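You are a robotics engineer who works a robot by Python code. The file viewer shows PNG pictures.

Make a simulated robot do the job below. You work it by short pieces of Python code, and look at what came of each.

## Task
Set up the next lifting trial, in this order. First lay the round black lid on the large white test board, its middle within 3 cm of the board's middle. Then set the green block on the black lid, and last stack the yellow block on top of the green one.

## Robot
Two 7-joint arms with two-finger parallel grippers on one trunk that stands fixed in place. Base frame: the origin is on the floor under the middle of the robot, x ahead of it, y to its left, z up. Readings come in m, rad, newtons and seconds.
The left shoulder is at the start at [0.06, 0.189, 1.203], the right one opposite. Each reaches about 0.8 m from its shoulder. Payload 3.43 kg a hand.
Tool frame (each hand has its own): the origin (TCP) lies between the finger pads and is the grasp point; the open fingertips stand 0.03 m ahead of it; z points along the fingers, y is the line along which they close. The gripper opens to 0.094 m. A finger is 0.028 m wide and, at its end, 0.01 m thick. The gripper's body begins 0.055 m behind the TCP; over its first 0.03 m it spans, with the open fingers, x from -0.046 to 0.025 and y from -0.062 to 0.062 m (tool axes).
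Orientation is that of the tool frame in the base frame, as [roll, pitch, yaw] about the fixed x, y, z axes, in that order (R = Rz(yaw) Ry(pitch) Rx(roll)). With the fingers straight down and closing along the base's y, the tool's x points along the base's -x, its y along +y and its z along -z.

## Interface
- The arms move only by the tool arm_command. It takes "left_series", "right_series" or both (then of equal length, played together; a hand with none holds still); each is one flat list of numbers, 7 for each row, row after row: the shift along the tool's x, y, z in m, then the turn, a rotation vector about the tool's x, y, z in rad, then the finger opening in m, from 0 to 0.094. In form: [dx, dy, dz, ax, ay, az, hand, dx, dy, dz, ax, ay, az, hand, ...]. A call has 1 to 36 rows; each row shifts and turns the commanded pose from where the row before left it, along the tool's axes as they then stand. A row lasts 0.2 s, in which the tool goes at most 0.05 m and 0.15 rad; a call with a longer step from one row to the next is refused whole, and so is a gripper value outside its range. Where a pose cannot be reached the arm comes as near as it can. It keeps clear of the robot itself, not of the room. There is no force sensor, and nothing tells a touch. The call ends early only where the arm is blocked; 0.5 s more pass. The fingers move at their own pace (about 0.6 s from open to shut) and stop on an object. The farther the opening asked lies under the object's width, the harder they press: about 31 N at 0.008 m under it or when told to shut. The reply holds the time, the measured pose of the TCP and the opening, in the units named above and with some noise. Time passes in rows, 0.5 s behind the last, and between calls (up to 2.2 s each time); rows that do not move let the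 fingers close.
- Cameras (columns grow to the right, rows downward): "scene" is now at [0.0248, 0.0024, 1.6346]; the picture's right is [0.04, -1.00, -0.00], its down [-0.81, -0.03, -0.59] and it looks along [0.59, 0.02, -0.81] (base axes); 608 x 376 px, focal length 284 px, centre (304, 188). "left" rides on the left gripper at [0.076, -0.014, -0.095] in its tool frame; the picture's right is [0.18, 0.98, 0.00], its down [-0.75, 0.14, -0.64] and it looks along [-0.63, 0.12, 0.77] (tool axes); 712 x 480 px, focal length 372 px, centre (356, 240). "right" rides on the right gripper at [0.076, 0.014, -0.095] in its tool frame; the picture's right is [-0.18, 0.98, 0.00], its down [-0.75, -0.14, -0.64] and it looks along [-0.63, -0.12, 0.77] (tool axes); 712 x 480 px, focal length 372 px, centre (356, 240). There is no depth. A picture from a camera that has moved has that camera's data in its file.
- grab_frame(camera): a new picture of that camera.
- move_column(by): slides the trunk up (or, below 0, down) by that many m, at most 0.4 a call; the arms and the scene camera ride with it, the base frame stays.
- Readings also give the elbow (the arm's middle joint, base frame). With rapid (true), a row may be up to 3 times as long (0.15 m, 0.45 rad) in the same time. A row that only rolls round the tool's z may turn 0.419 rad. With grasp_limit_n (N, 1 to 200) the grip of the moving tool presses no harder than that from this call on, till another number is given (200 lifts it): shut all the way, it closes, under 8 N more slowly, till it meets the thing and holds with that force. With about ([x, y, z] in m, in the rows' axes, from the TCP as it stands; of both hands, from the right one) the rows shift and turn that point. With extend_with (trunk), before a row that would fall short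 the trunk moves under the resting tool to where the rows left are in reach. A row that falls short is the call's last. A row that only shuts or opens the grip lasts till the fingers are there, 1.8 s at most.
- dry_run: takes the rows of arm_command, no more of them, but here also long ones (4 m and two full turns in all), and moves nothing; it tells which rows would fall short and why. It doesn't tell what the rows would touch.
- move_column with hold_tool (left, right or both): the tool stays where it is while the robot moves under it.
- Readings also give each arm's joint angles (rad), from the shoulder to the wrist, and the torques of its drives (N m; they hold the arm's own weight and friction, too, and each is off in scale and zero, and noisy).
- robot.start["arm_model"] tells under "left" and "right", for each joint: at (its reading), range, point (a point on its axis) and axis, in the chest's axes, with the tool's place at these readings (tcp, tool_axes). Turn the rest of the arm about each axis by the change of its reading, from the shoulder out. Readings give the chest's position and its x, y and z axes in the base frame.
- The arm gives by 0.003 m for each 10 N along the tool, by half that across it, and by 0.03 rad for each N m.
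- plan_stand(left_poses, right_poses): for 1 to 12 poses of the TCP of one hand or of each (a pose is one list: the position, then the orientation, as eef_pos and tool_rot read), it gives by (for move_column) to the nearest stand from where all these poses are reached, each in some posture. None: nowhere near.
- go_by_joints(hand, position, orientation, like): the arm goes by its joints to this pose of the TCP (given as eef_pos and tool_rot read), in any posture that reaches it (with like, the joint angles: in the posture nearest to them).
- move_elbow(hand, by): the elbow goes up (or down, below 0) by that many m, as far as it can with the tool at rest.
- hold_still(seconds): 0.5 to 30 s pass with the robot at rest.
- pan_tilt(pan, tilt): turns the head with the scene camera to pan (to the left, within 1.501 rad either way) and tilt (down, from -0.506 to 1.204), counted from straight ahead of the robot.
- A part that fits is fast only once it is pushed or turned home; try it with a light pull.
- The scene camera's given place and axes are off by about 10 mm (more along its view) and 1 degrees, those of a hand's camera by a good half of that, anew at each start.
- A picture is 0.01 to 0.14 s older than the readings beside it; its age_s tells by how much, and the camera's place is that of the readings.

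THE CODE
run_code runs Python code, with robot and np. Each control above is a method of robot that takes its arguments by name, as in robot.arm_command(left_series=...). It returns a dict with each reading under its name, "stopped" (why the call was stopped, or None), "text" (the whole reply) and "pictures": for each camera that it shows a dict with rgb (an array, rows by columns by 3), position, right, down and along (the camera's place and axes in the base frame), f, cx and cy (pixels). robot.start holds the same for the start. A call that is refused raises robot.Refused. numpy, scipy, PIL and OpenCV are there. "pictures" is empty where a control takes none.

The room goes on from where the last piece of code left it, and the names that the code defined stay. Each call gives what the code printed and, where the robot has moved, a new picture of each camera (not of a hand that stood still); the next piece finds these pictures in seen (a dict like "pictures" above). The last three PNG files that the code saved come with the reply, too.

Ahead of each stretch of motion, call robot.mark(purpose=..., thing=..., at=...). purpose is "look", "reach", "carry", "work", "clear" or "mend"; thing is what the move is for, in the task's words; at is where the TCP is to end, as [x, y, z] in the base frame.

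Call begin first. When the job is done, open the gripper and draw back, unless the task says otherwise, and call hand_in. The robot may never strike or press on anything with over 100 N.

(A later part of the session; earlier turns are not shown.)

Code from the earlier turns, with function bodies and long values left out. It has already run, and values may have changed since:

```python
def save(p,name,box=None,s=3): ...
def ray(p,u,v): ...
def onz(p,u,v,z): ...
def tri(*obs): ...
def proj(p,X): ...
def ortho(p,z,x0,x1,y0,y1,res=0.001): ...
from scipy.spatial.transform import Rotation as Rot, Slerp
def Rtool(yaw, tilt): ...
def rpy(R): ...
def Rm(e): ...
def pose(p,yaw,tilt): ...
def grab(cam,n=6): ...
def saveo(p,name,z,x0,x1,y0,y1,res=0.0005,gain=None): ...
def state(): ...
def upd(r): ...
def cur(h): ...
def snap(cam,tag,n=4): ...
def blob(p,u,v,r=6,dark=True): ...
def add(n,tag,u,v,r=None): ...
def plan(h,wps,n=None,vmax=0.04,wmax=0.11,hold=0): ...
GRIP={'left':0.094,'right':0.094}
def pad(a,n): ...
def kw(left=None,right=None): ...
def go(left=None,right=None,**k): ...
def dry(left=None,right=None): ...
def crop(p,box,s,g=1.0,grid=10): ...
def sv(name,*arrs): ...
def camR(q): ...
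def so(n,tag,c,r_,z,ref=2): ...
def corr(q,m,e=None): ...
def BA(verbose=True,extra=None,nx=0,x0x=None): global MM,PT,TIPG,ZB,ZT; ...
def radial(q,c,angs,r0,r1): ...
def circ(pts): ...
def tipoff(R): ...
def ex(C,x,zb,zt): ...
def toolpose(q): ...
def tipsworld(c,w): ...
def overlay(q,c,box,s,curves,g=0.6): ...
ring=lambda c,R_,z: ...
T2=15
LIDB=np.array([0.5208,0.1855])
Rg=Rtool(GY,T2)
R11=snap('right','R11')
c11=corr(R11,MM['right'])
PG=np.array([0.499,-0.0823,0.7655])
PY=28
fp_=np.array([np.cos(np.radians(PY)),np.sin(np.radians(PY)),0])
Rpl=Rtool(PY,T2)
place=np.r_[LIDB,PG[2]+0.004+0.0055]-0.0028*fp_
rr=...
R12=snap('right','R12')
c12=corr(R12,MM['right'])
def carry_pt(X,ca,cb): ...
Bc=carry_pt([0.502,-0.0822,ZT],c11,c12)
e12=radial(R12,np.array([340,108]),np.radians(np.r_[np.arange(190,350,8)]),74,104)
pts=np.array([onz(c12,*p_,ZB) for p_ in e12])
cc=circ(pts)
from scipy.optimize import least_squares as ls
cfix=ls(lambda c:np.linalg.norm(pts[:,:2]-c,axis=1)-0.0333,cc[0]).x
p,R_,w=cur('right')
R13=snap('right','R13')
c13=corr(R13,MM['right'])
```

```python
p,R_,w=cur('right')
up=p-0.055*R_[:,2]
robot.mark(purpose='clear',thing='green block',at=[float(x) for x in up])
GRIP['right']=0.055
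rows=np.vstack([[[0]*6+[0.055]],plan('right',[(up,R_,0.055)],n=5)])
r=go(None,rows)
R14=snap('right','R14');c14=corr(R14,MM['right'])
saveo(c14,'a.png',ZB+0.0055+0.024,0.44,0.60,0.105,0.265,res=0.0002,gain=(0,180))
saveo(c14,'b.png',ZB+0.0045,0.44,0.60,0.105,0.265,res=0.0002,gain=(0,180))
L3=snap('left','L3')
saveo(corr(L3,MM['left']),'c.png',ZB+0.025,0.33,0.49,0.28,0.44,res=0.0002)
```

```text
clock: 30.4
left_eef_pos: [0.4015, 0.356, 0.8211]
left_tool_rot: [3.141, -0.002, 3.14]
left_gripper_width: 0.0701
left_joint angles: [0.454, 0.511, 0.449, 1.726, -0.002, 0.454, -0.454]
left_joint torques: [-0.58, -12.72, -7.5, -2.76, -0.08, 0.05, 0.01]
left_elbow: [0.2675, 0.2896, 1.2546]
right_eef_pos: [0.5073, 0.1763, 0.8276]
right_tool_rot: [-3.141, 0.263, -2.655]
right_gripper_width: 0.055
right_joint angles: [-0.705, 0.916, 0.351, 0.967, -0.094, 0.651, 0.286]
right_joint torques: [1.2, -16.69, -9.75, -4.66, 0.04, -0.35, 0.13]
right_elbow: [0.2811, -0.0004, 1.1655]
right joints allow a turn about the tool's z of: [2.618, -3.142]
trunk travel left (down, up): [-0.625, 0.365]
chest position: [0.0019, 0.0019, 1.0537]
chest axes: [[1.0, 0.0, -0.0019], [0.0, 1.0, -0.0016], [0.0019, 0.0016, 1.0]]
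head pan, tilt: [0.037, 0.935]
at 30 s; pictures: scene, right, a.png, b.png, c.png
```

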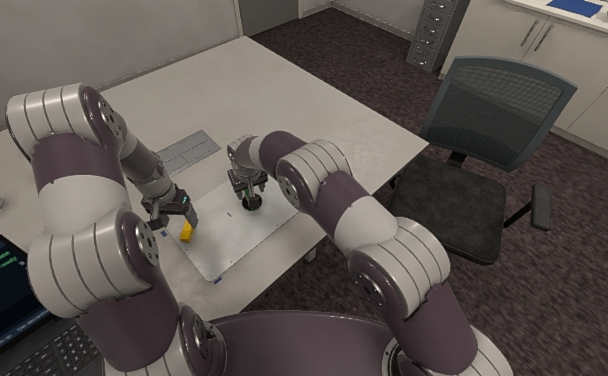

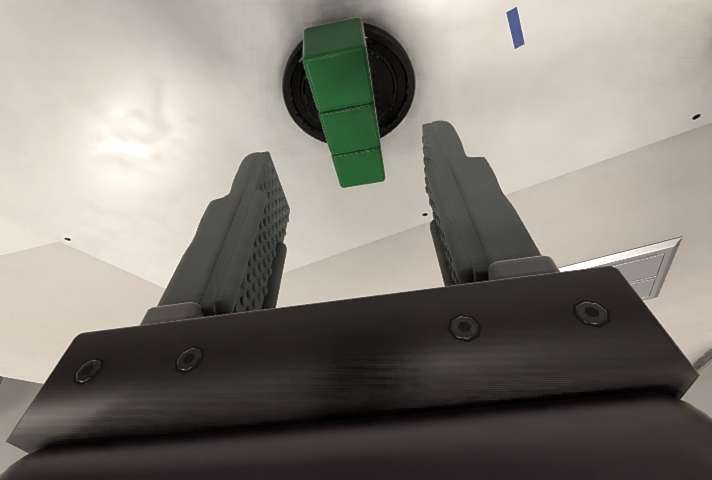

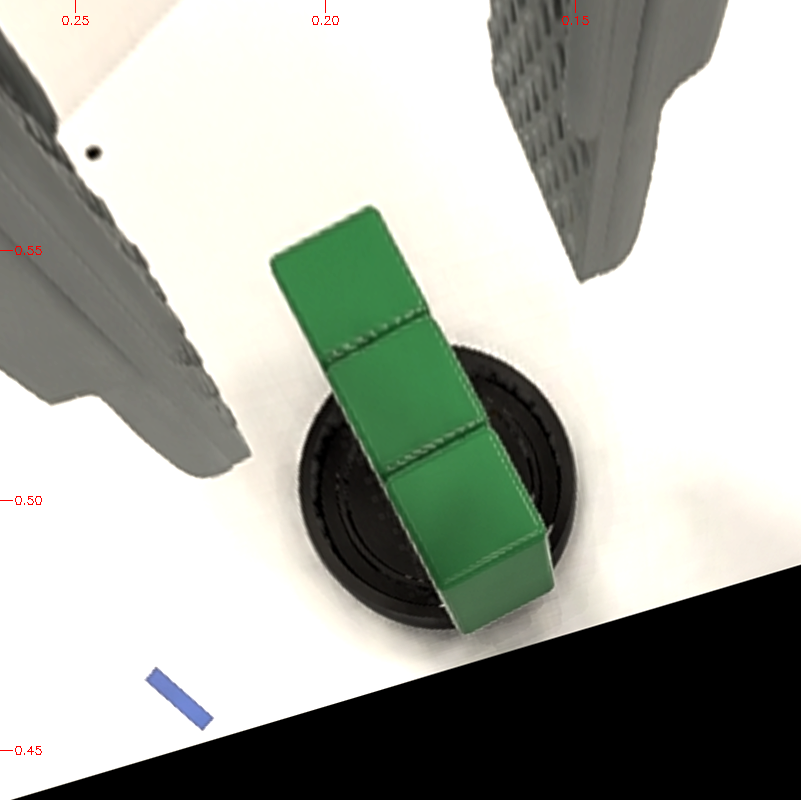

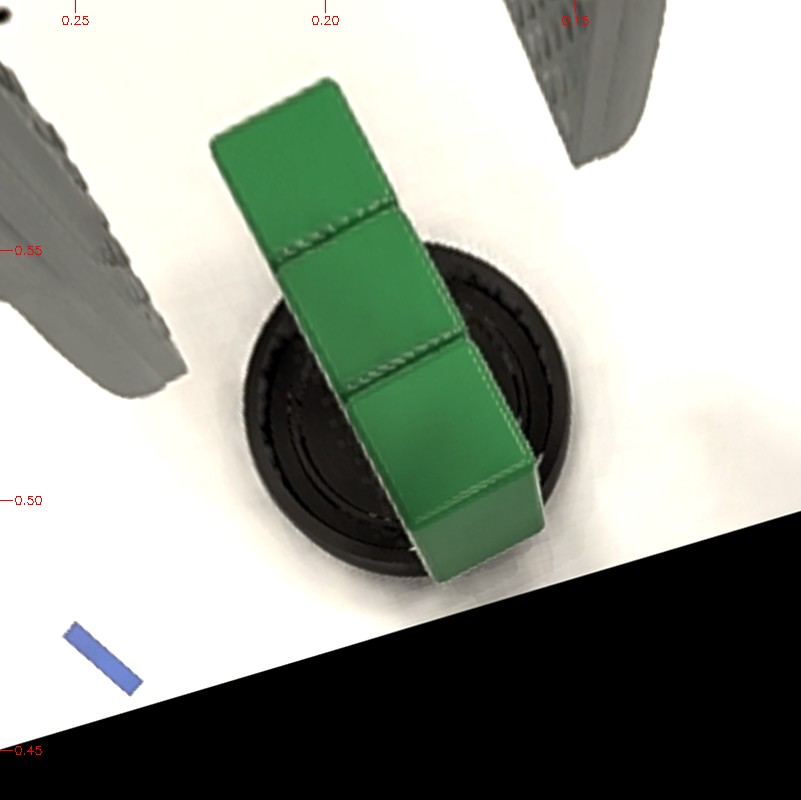

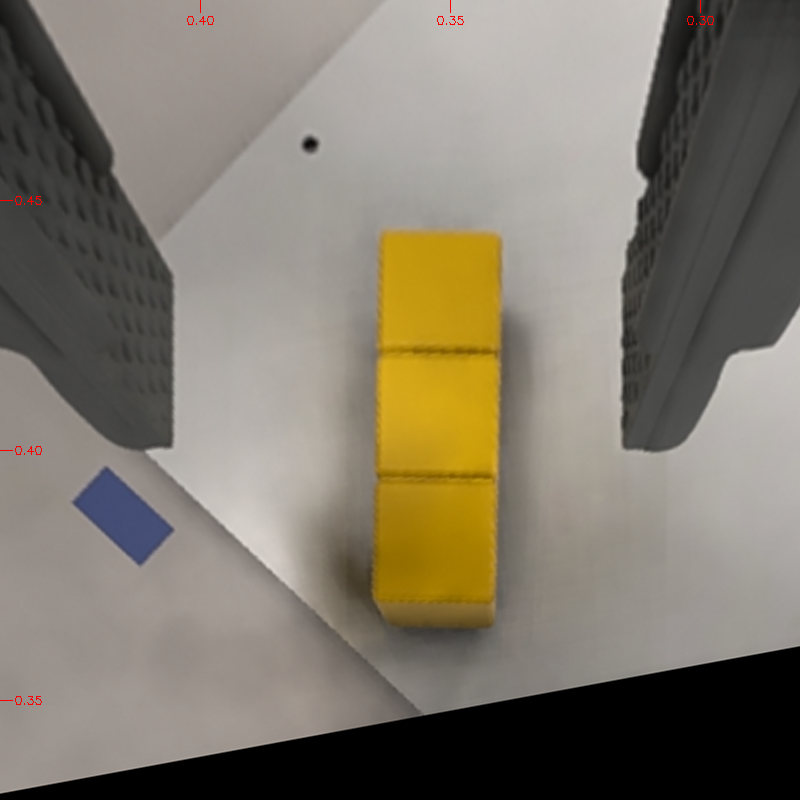

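```python
GT=np.array([0.5208,0.1838]);GTY=27.7
YC=np.array([0.4063,0.3529]);YY=-1.0
Ry_=Rtool(YY,0)
yg=np.r_[YC+np.array([0.003,0]),ZB+0.0375];print(yg)
rr=plan('right',[(np.array([0.45,-0.14,0.865]),Rtool(5,10),0.094)])
ll=plan('left',[(yg,Ry_,0.045)],n=6)
ll=np.vstack([ll,[[0]*6+[0.045]]]+[[[0]*6+[0.0]]]*max(5,len(rr)-7))
print(len(rr),len(ll));dry(ll,rr)
robot.mark(purpose='reach',thing='yellow block',at=[float(x) for x in yg])
r=go(ll,rr,grasp_limit_n=15)
L4=snap('left','L4');cl4=corr(L4,MM['left'])
saveo(cl4,'c.png',ZB+0.0245,0.33,0.49,0.28,0.44,res=0.0002)
```

```text
[0.4093 0.3529 0.7677]
11 12
every row is in reach
clock: 33.2
left_eef_pos: [0.4092, 0.3516, 0.7674]
left_tool_rot: [-3.138, 0.004, 3.123]
left_gripper_width: 0.0243
left_joint angles: [0.442, 0.654, 0.487, 1.639, 0.019, 0.358, -0.478]
left_joint torques: [0.09, -13.64, -7.16, -2.39, -0.06, 0.03, -0.03]
left_elbow: [0.2929, 0.2962, 1.2134]
right_eef_pos: [0.4492, -0.1403, 0.8632]
right_tool_rot: [-3.141, 0.179, -3.05]
right_gripper_width: 0.0939
right_joint angles: [-0.126, 0.248, 0.649, 1.702, -0.014, 0.365, 0.047]
right_joint torques: [1.06, -9.77, -8.2, -3.76, 0.02, -0.18, 0.13]
right_elbow: [0.2422, -0.1679, 1.2788]
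left joints allow a turn about the tool's z of: [2.443, -3.316]
right joints allow a turn about the tool's z of: [2.967, -2.967]
trunk travel left (down, up): [-0.625, 0.365]
chest position: [0.0018, 0.0004, 1.0544]
chest axes: [[1.0, 0.0, -0.0017], [0.0, 1.0, -0.0007], [0.0017, 0.0007, 1.0]]
head pan, tilt: [0.037, 0.935]
at 33 s; pictures: scene, right, left, c.png
```

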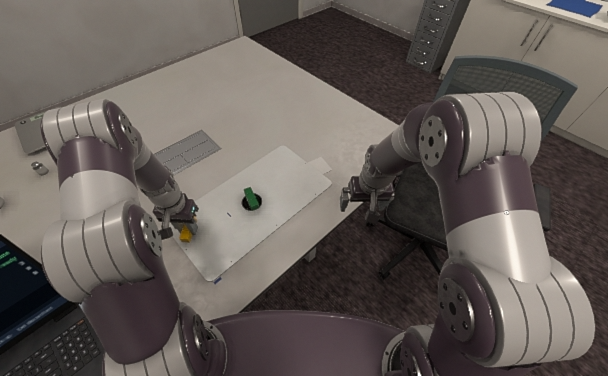

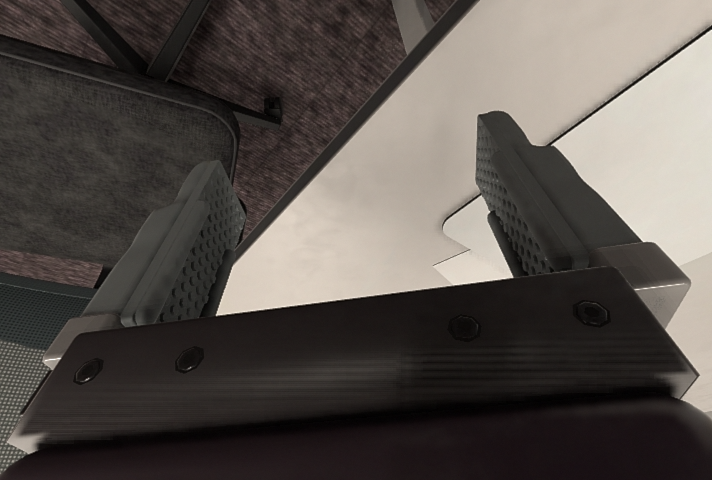

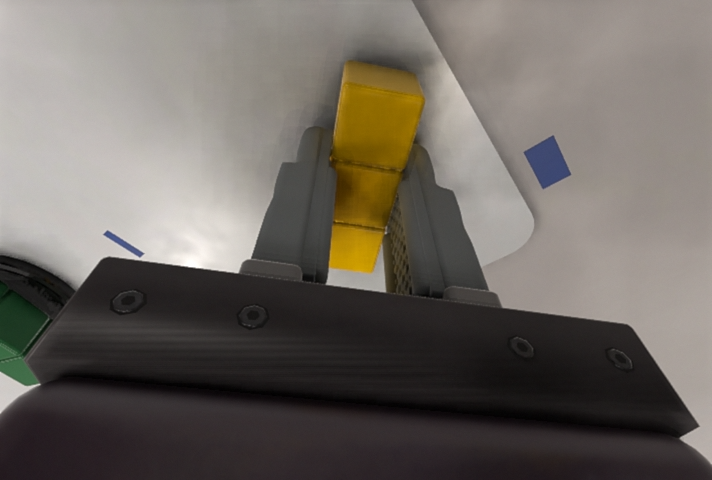

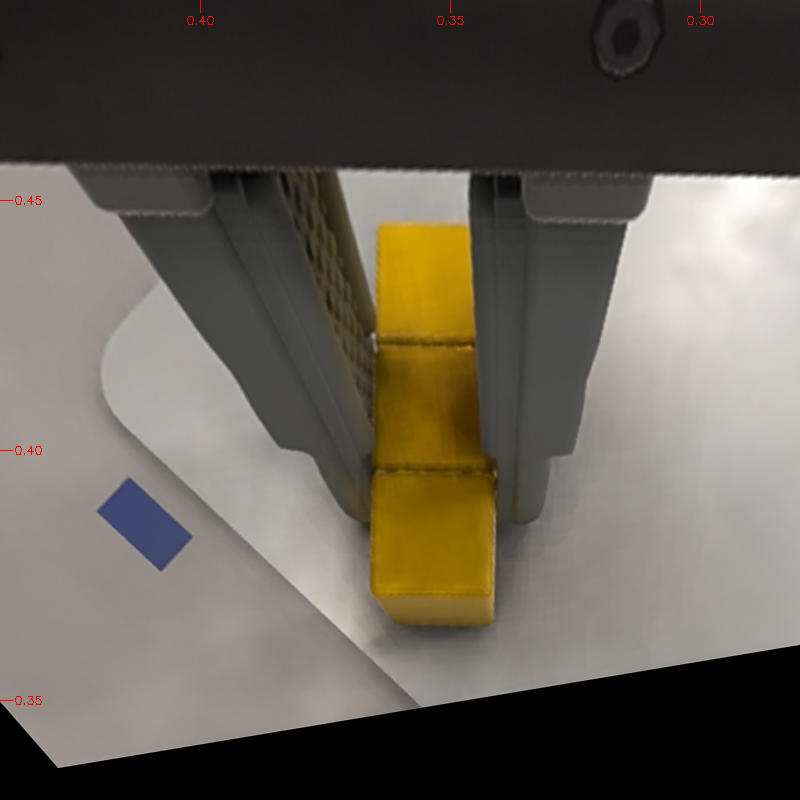

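```python
p,R_,w=cur('left');PYL=p.copy()
Ryp=Rtool(GTY,0);fy=np.array([np.cos(np.radians(GTY)),np.sin(np.radians(GTY)),0])
yp=np.r_[GT,0.7674+0.0055+0.0243]+0.0015*fy;print(yp)
robot.mark(purpose='carry',thing='yellow block',at=[float(x) for x in yp])
ll=plan('left',[(p+np.array([0.003,-0.004,0.035]),Ry_,0.0),(np.array([0.46,0.275,0.828]),Rtool(14,0),0.0),(yp+np.array([0,0,0.02]),Ryp,0.0)],vmax=0.03)
dry(ll);r=go(ll)
L5=snap('left','L5');cl5=corr(L5,MM['left'])
Yc=carry_pt([0.4084,0.3528,ZB],cl4,cl5);print(Yc)
ZGT=ZB+0.0055+0.0243
saveo(cl5,'a.png',ZGT,0.44,0.60,0.105,0.265,res=0.0002,gain=(0,180))
sv('b.png',crop(L4,(250,0,480,280),3,0.6),crop(L5,(250,0,480,280),3,0.6))
```

```text
[0.5221 0.1845 0.7972]
every row is in reach
clock: 35.9
left_eef_pos: [0.5231, 0.1844, 0.8161]
left_tool_rot: [3.141, -0.005, -2.658]
left_gripper_width: 0.0243
left_joint angles: [-0.007, 0.757, 0.325, 1.388, 0.002, 0.672, 0.49]
left_joint torques: [-0.53, -16.19, -8.77, -3.57, 0.05, 0.03, -0.02]
left_elbow: [0.3253, 0.1858, 1.2141]
right_eef_pos: [0.4493, -0.1407, 0.8632]
right_tool_rot: [-3.141, 0.177, -3.048]
right_gripper_width: 0.0939
right_joint angles: [-0.126, 0.246, 0.649, 1.703, -0.016, 0.363, 0.049]
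right_joint torques: [1.44, -9.96, -8.14, -3.67, 0.15, -0.23, 0.05]
right_elbow: [0.2422, -0.1679, 1.2788]
left joints allow a turn about the tool's z of: [3.491, -2.443]
trunk travel left (down, up): [-0.625, 0.365]
chest position: [0.0022, -0.0001, 1.0544]
chest axes: [[1.0, 0.0, -0.0021], [0.0, 1.0, -0.0002], [0.0021, 0.0002, 1.0]]
head pan, tilt: [0.037, 0.935]
[0.5197 0.1854 0.7787]
at 36 s; pictures: scene, left, a.png, b.png
```

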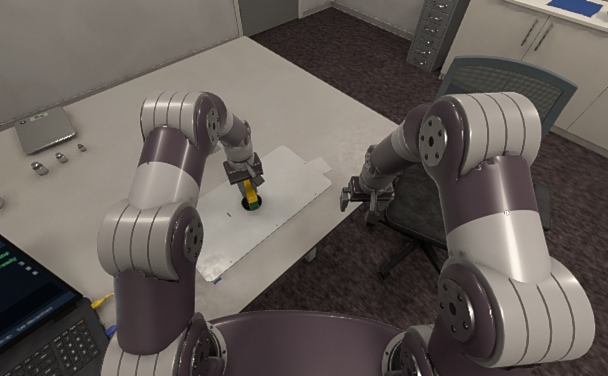

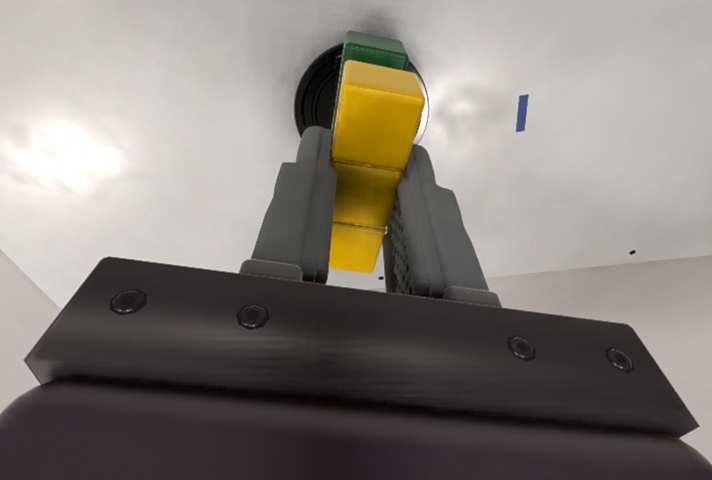

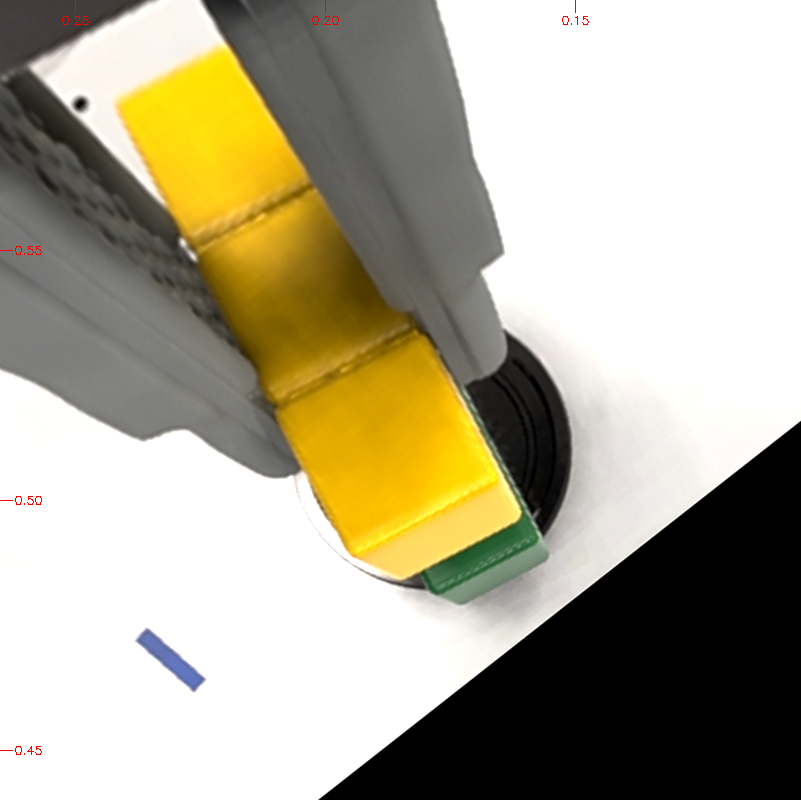

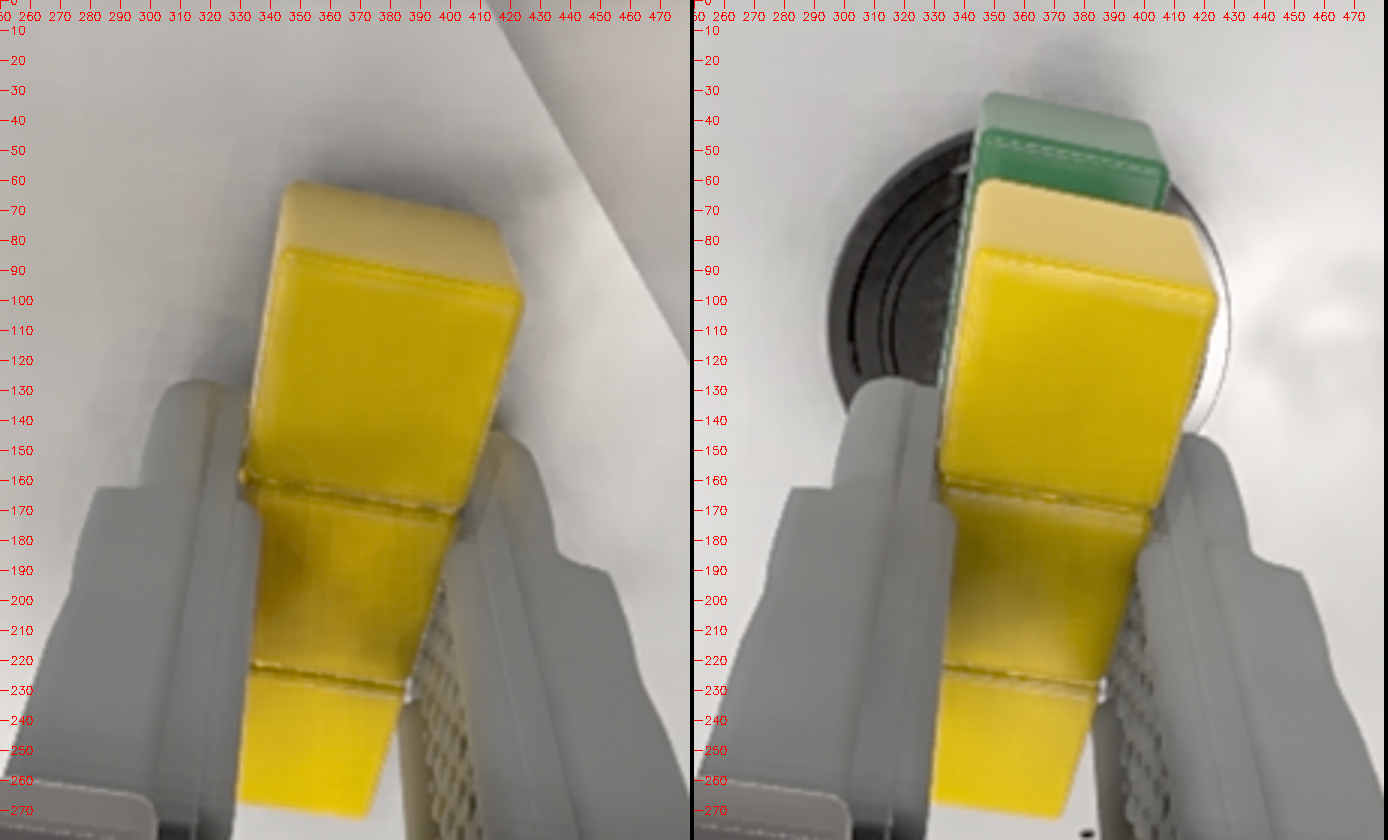

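```python
p,R_,w=cur('left')
Rt=Rot.from_rotvec([0,0,0]).as_matrix()@Rot.from_euler('z',GTY-YY,degrees=True).as_matrix()@Rm([-3.14,0.002,3.123])
r=go(plan('left',[(p+np.array([-0.0007,-0.0007,-0.0192]),Rt,0.0)],n=6))
L6=snap('left','L6');cl6=corr(L6,MM['left']);print(carry_pt([0.4084,0.3528,ZB],cl4,cl6))
sv('b.png',crop(L5,(250,0,480,280),3,0.6),crop(L6,(250,0,480,280),3,0.6))
```

```text
clock: 37.3
left_eef_pos: [0.5224, 0.1839, 0.7997]
left_tool_rot: [-3.14, 0.003, -2.658]
left_gripper_width: 0.0243
left_joint angles: [-0.01, 0.789, 0.339, 1.377, 0.002, 0.63, 0.492]
left_joint torques: [-0.28, -13.75, -7.63, -3.78, -0.03, -0.2, -0.04]
left_elbow: [0.332, 0.1884, 1.2027]
right_eef_pos: [0.4491, -0.1407, 0.8633]
right_tool_rot: [-3.141, 0.179, -3.048]
right_gripper_width: 0.0939
right_joint angles: [-0.126, 0.246, 0.649, 1.703, -0.016, 0.363, 0.049]
right_joint torques: [1.39, -9.78, -7.92, -3.71, 0.09, -0.27, 0.09]
right_elbow: [0.2422, -0.1679, 1.2788]
left joints allow a turn about the tool's z of: [3.491, -2.443]
trunk travel left (down, up): [-0.625, 0.365]
chest position: [0.0024, -0.0003, 1.0525]
chest axes: [[1.0, 0.0, -0.0018], [0.0, 1.0, -0.0001], [0.0018, 0.0001, 1.0]]
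head pan, tilt: [0.037, 0.935]
[0.5207 0.1833 0.7609]
at 37 s; pictures: scene, left, b.png
```

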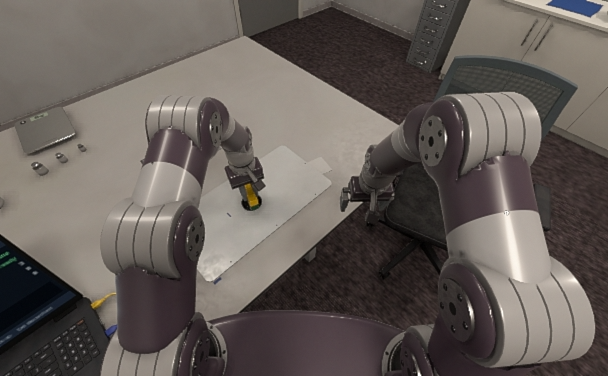

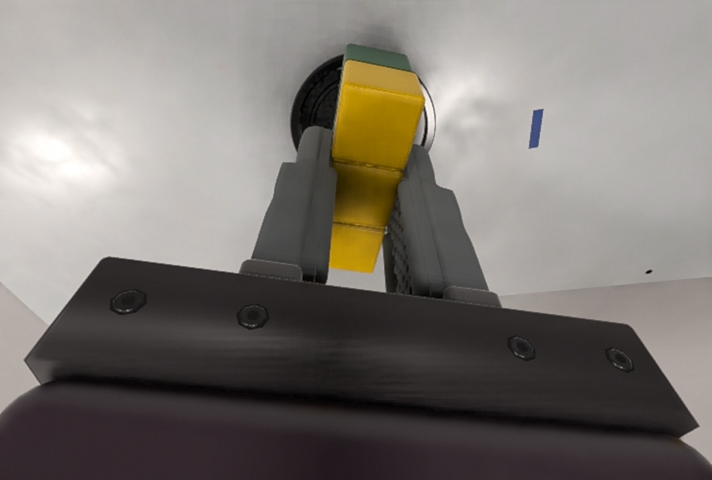

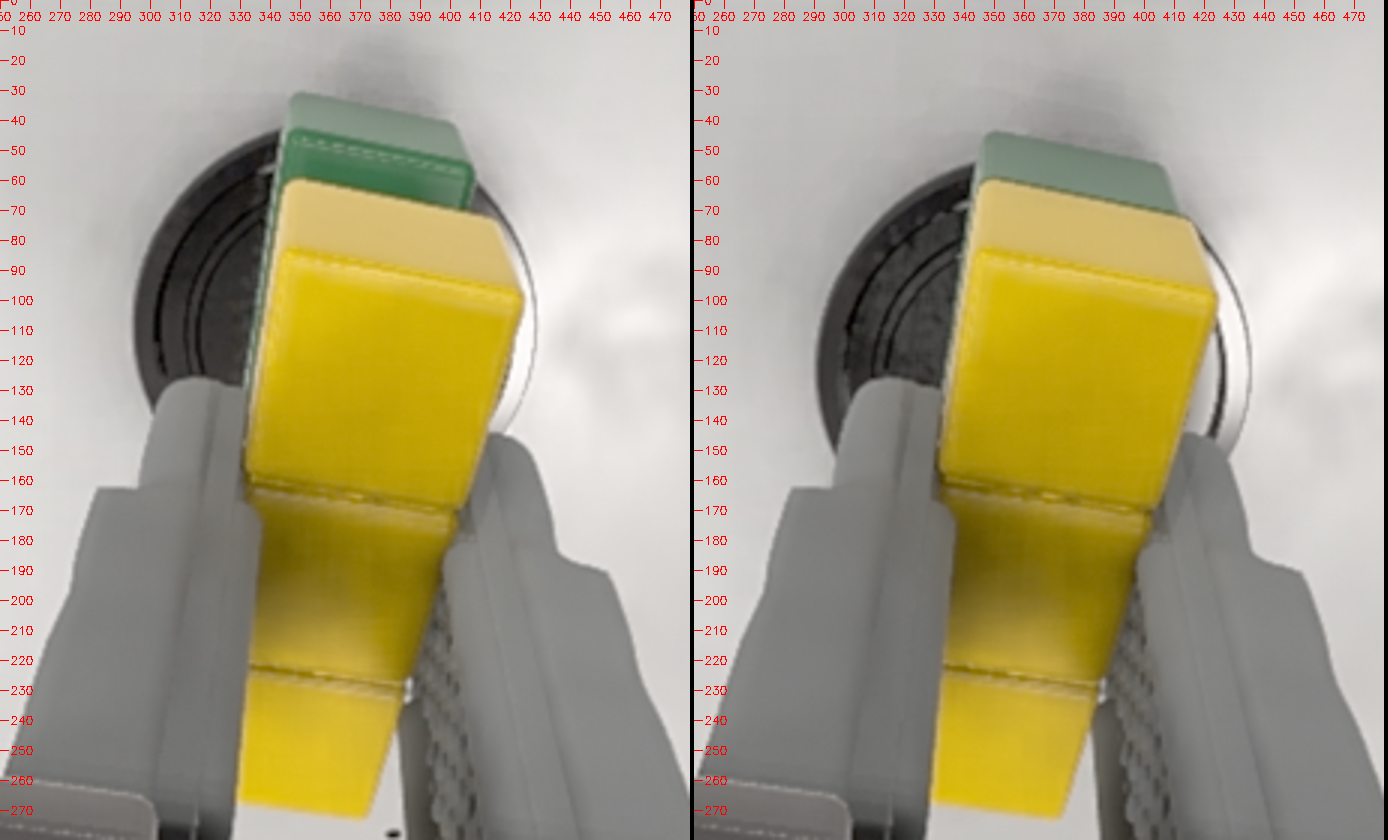

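```python
p,R_,w=cur('left')
end=np.array([0.43,0.29,0.89])
robot.mark(purpose='clear',thing='yellow block',at=[float(x) for x in end])
GRIP['left']=0.07
rows=np.vstack([[[0]*6+[0.07]],plan('left',[(p+np.array([0,0,0.035]),R_,0.08),(p+np.array([-0.008,0.004,0.062]),R_,0.094),(end,Rtool(15,0),0.094)],vmax=0.028)])
dry(rows);r=go(rows)
S5=snap('scene','S5');L7=snap('left','L7')
save(S5,'a.png',(160,130,350,300),6)
saveo(corr(S5,MM['scene']),'b.png',ZB,0.2,0.8,-0.22,0.48,res=0.0007)
save(L7,'c.png',None,2)
```

```text
every row is in reach
clock: 40.4
left_eef_pos: [0.4292, 0.2911, 0.8877]
left_tool_rot: [3.14, 0.004, -2.874]
left_gripper_width: 0.0942
left_joint angles: [0.267, 0.372, 0.394, 1.745, -0.003, 0.625, 0.002]
left_joint torques: [-0.88, -11.34, -8.16, -3.87, -0.12, 0.13, 0.01]
left_elbow: [0.2475, 0.2439, 1.2909]
right_eef_pos: [0.4493, -0.1404, 0.8632]
right_tool_rot: [-3.141, 0.177, -3.048]
right_gripper_width: 0.0939
right_joint angles: [-0.126, 0.248, 0.648, 1.702, -0.016, 0.365, 0.047]
right_joint torques: [1.32, -10.58, -7.96, -3.37, 0.06, -0.3, 0.13]
right_elbow: [0.2422, -0.1679, 1.2788]
left joints allow a turn about the tool's z of: [2.967, -2.967]
trunk travel left (down, up): [-0.625, 0.365]
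chest position: [0.0022, -0.0, 1.0525]
chest axes: [[1.0, 0.0, -0.0016], [0.0, 1.0, -0.0004], [0.0016, 0.0004, 1.0]]
head pan, tilt: [0.037, 0.935]
at 40 s; pictures: scene, left, a.png, b.png, c.png
```

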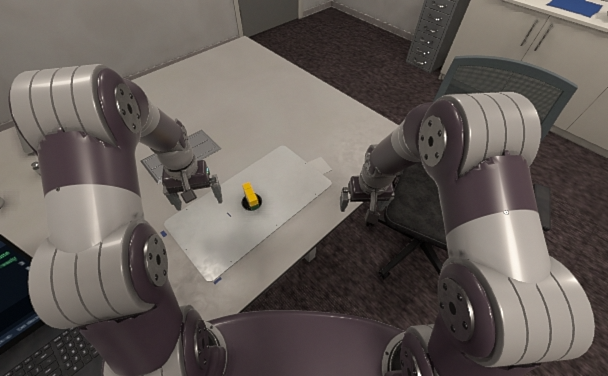

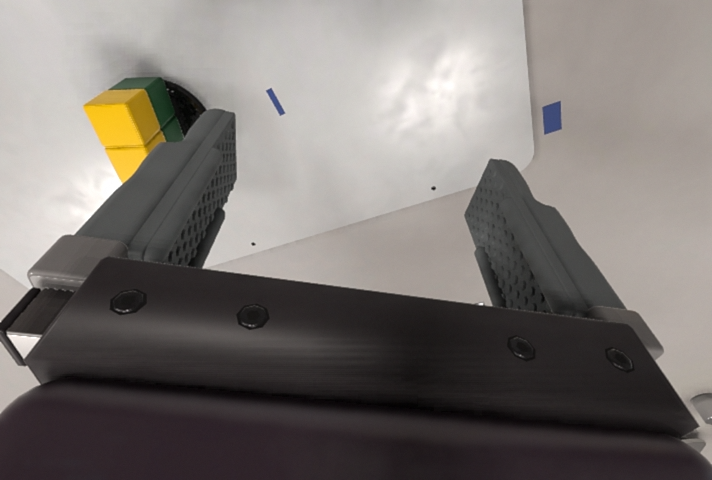

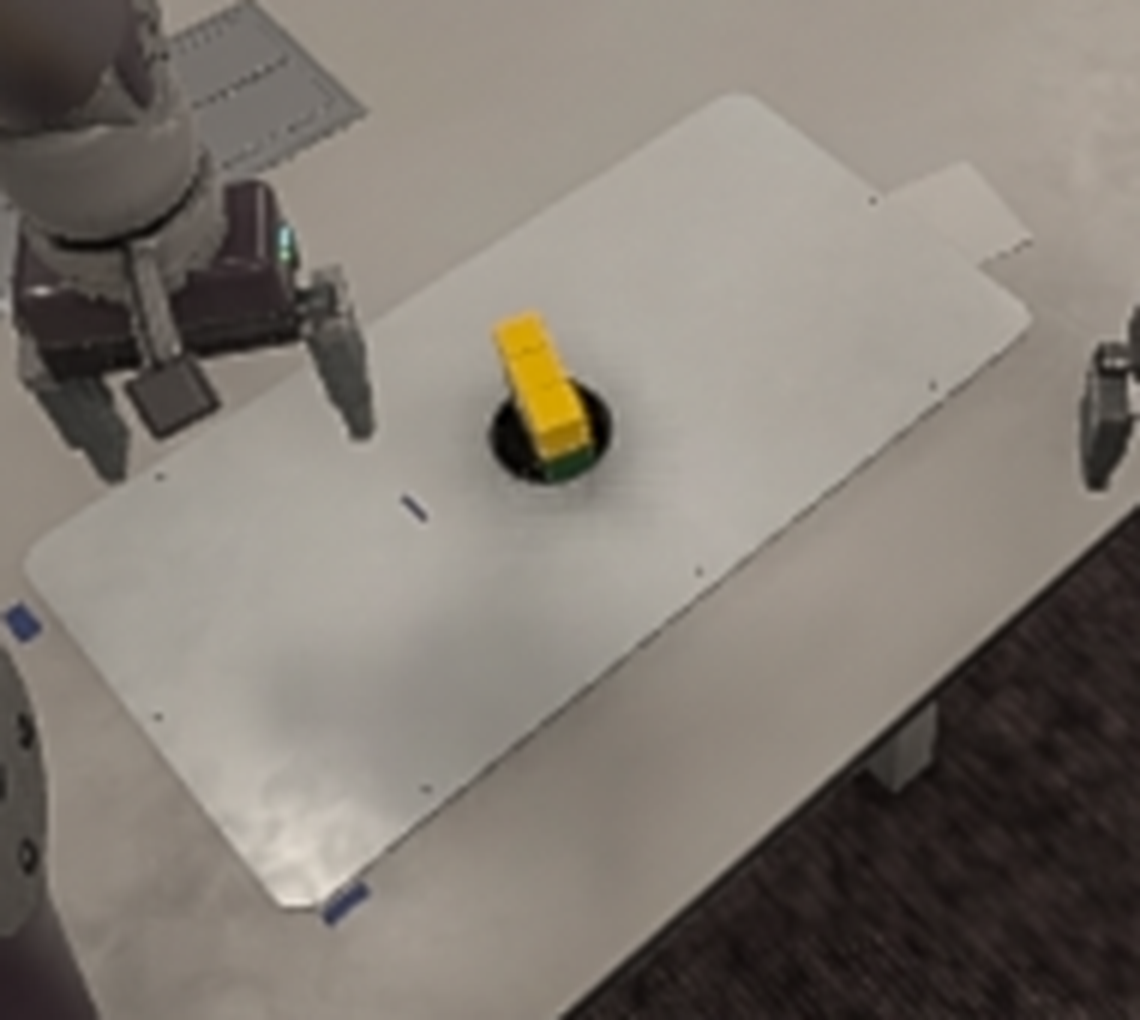

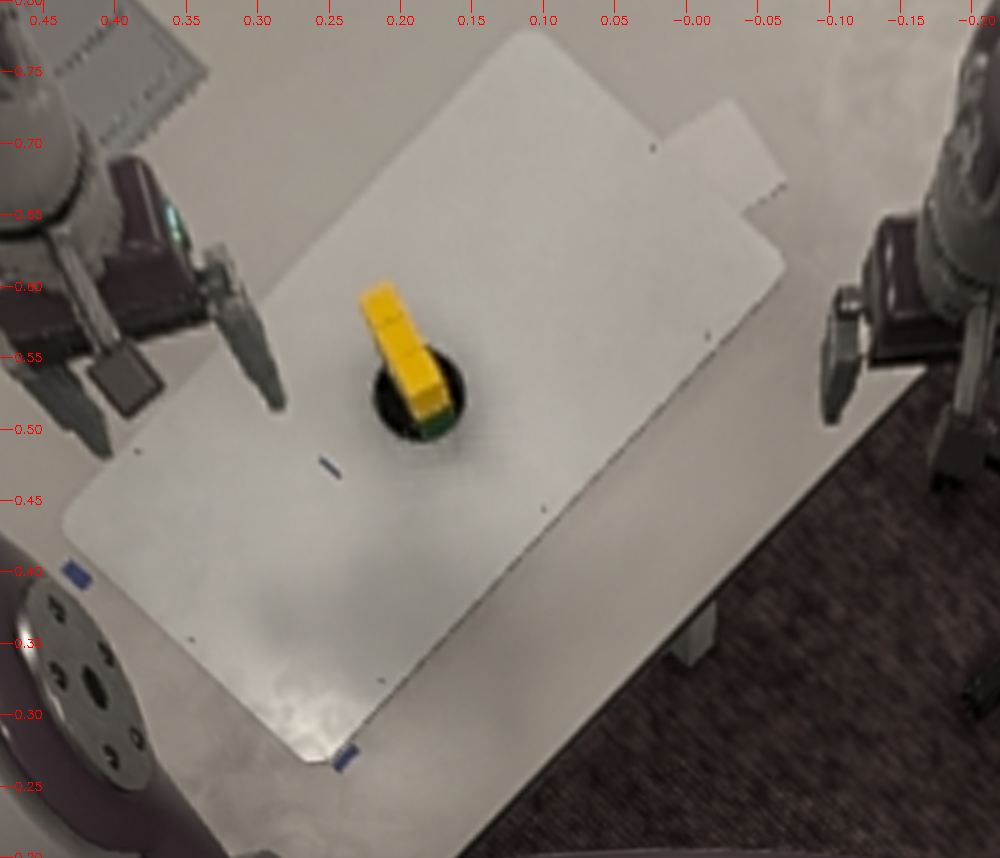

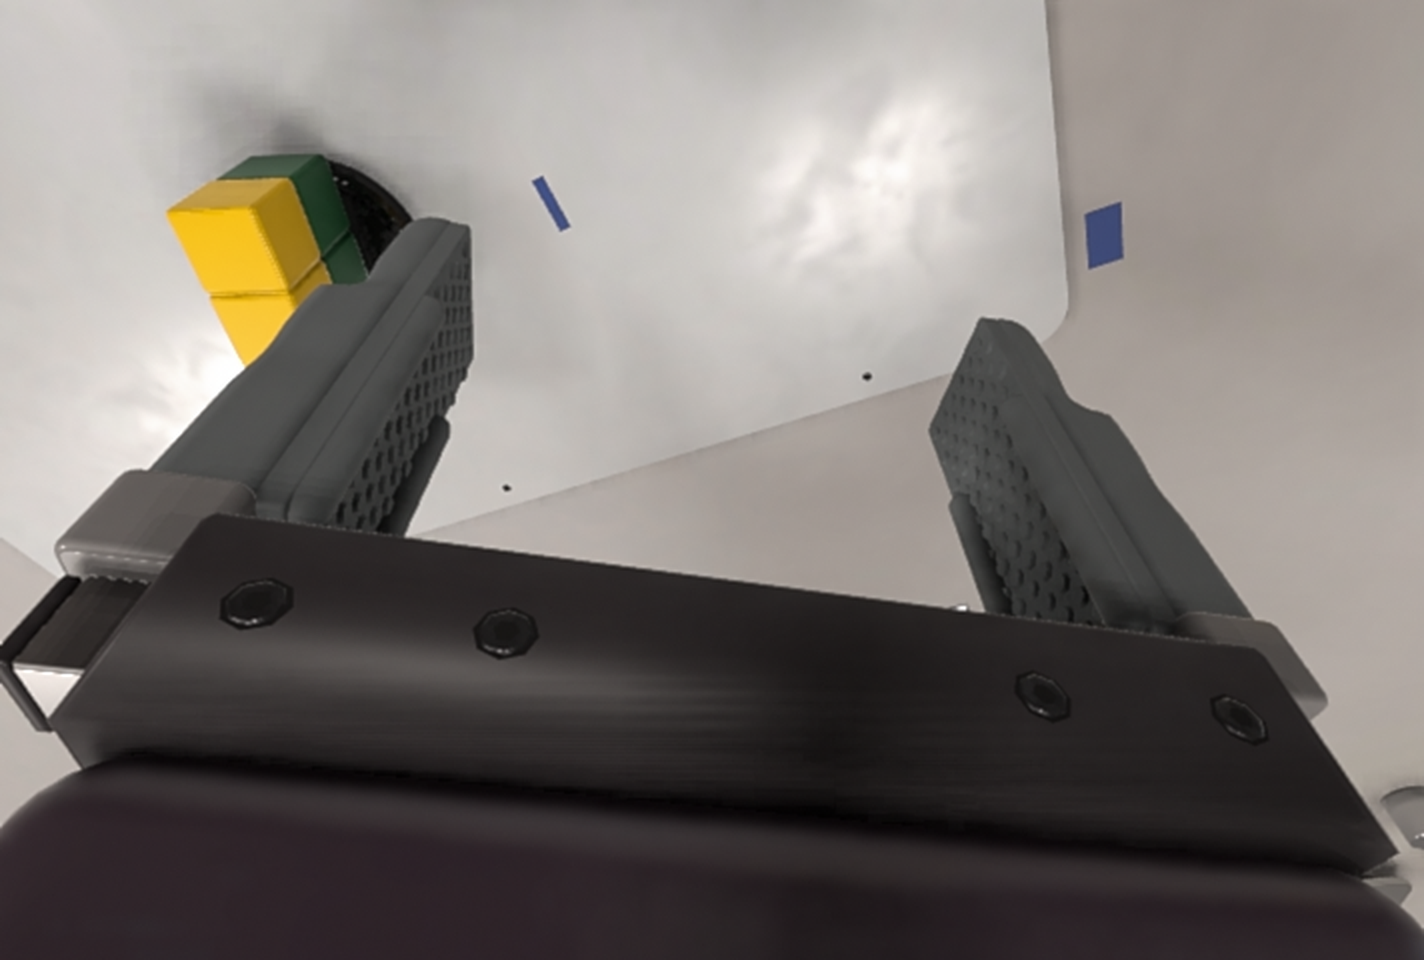

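Request:
hand_in()

```text
Handed in.
```

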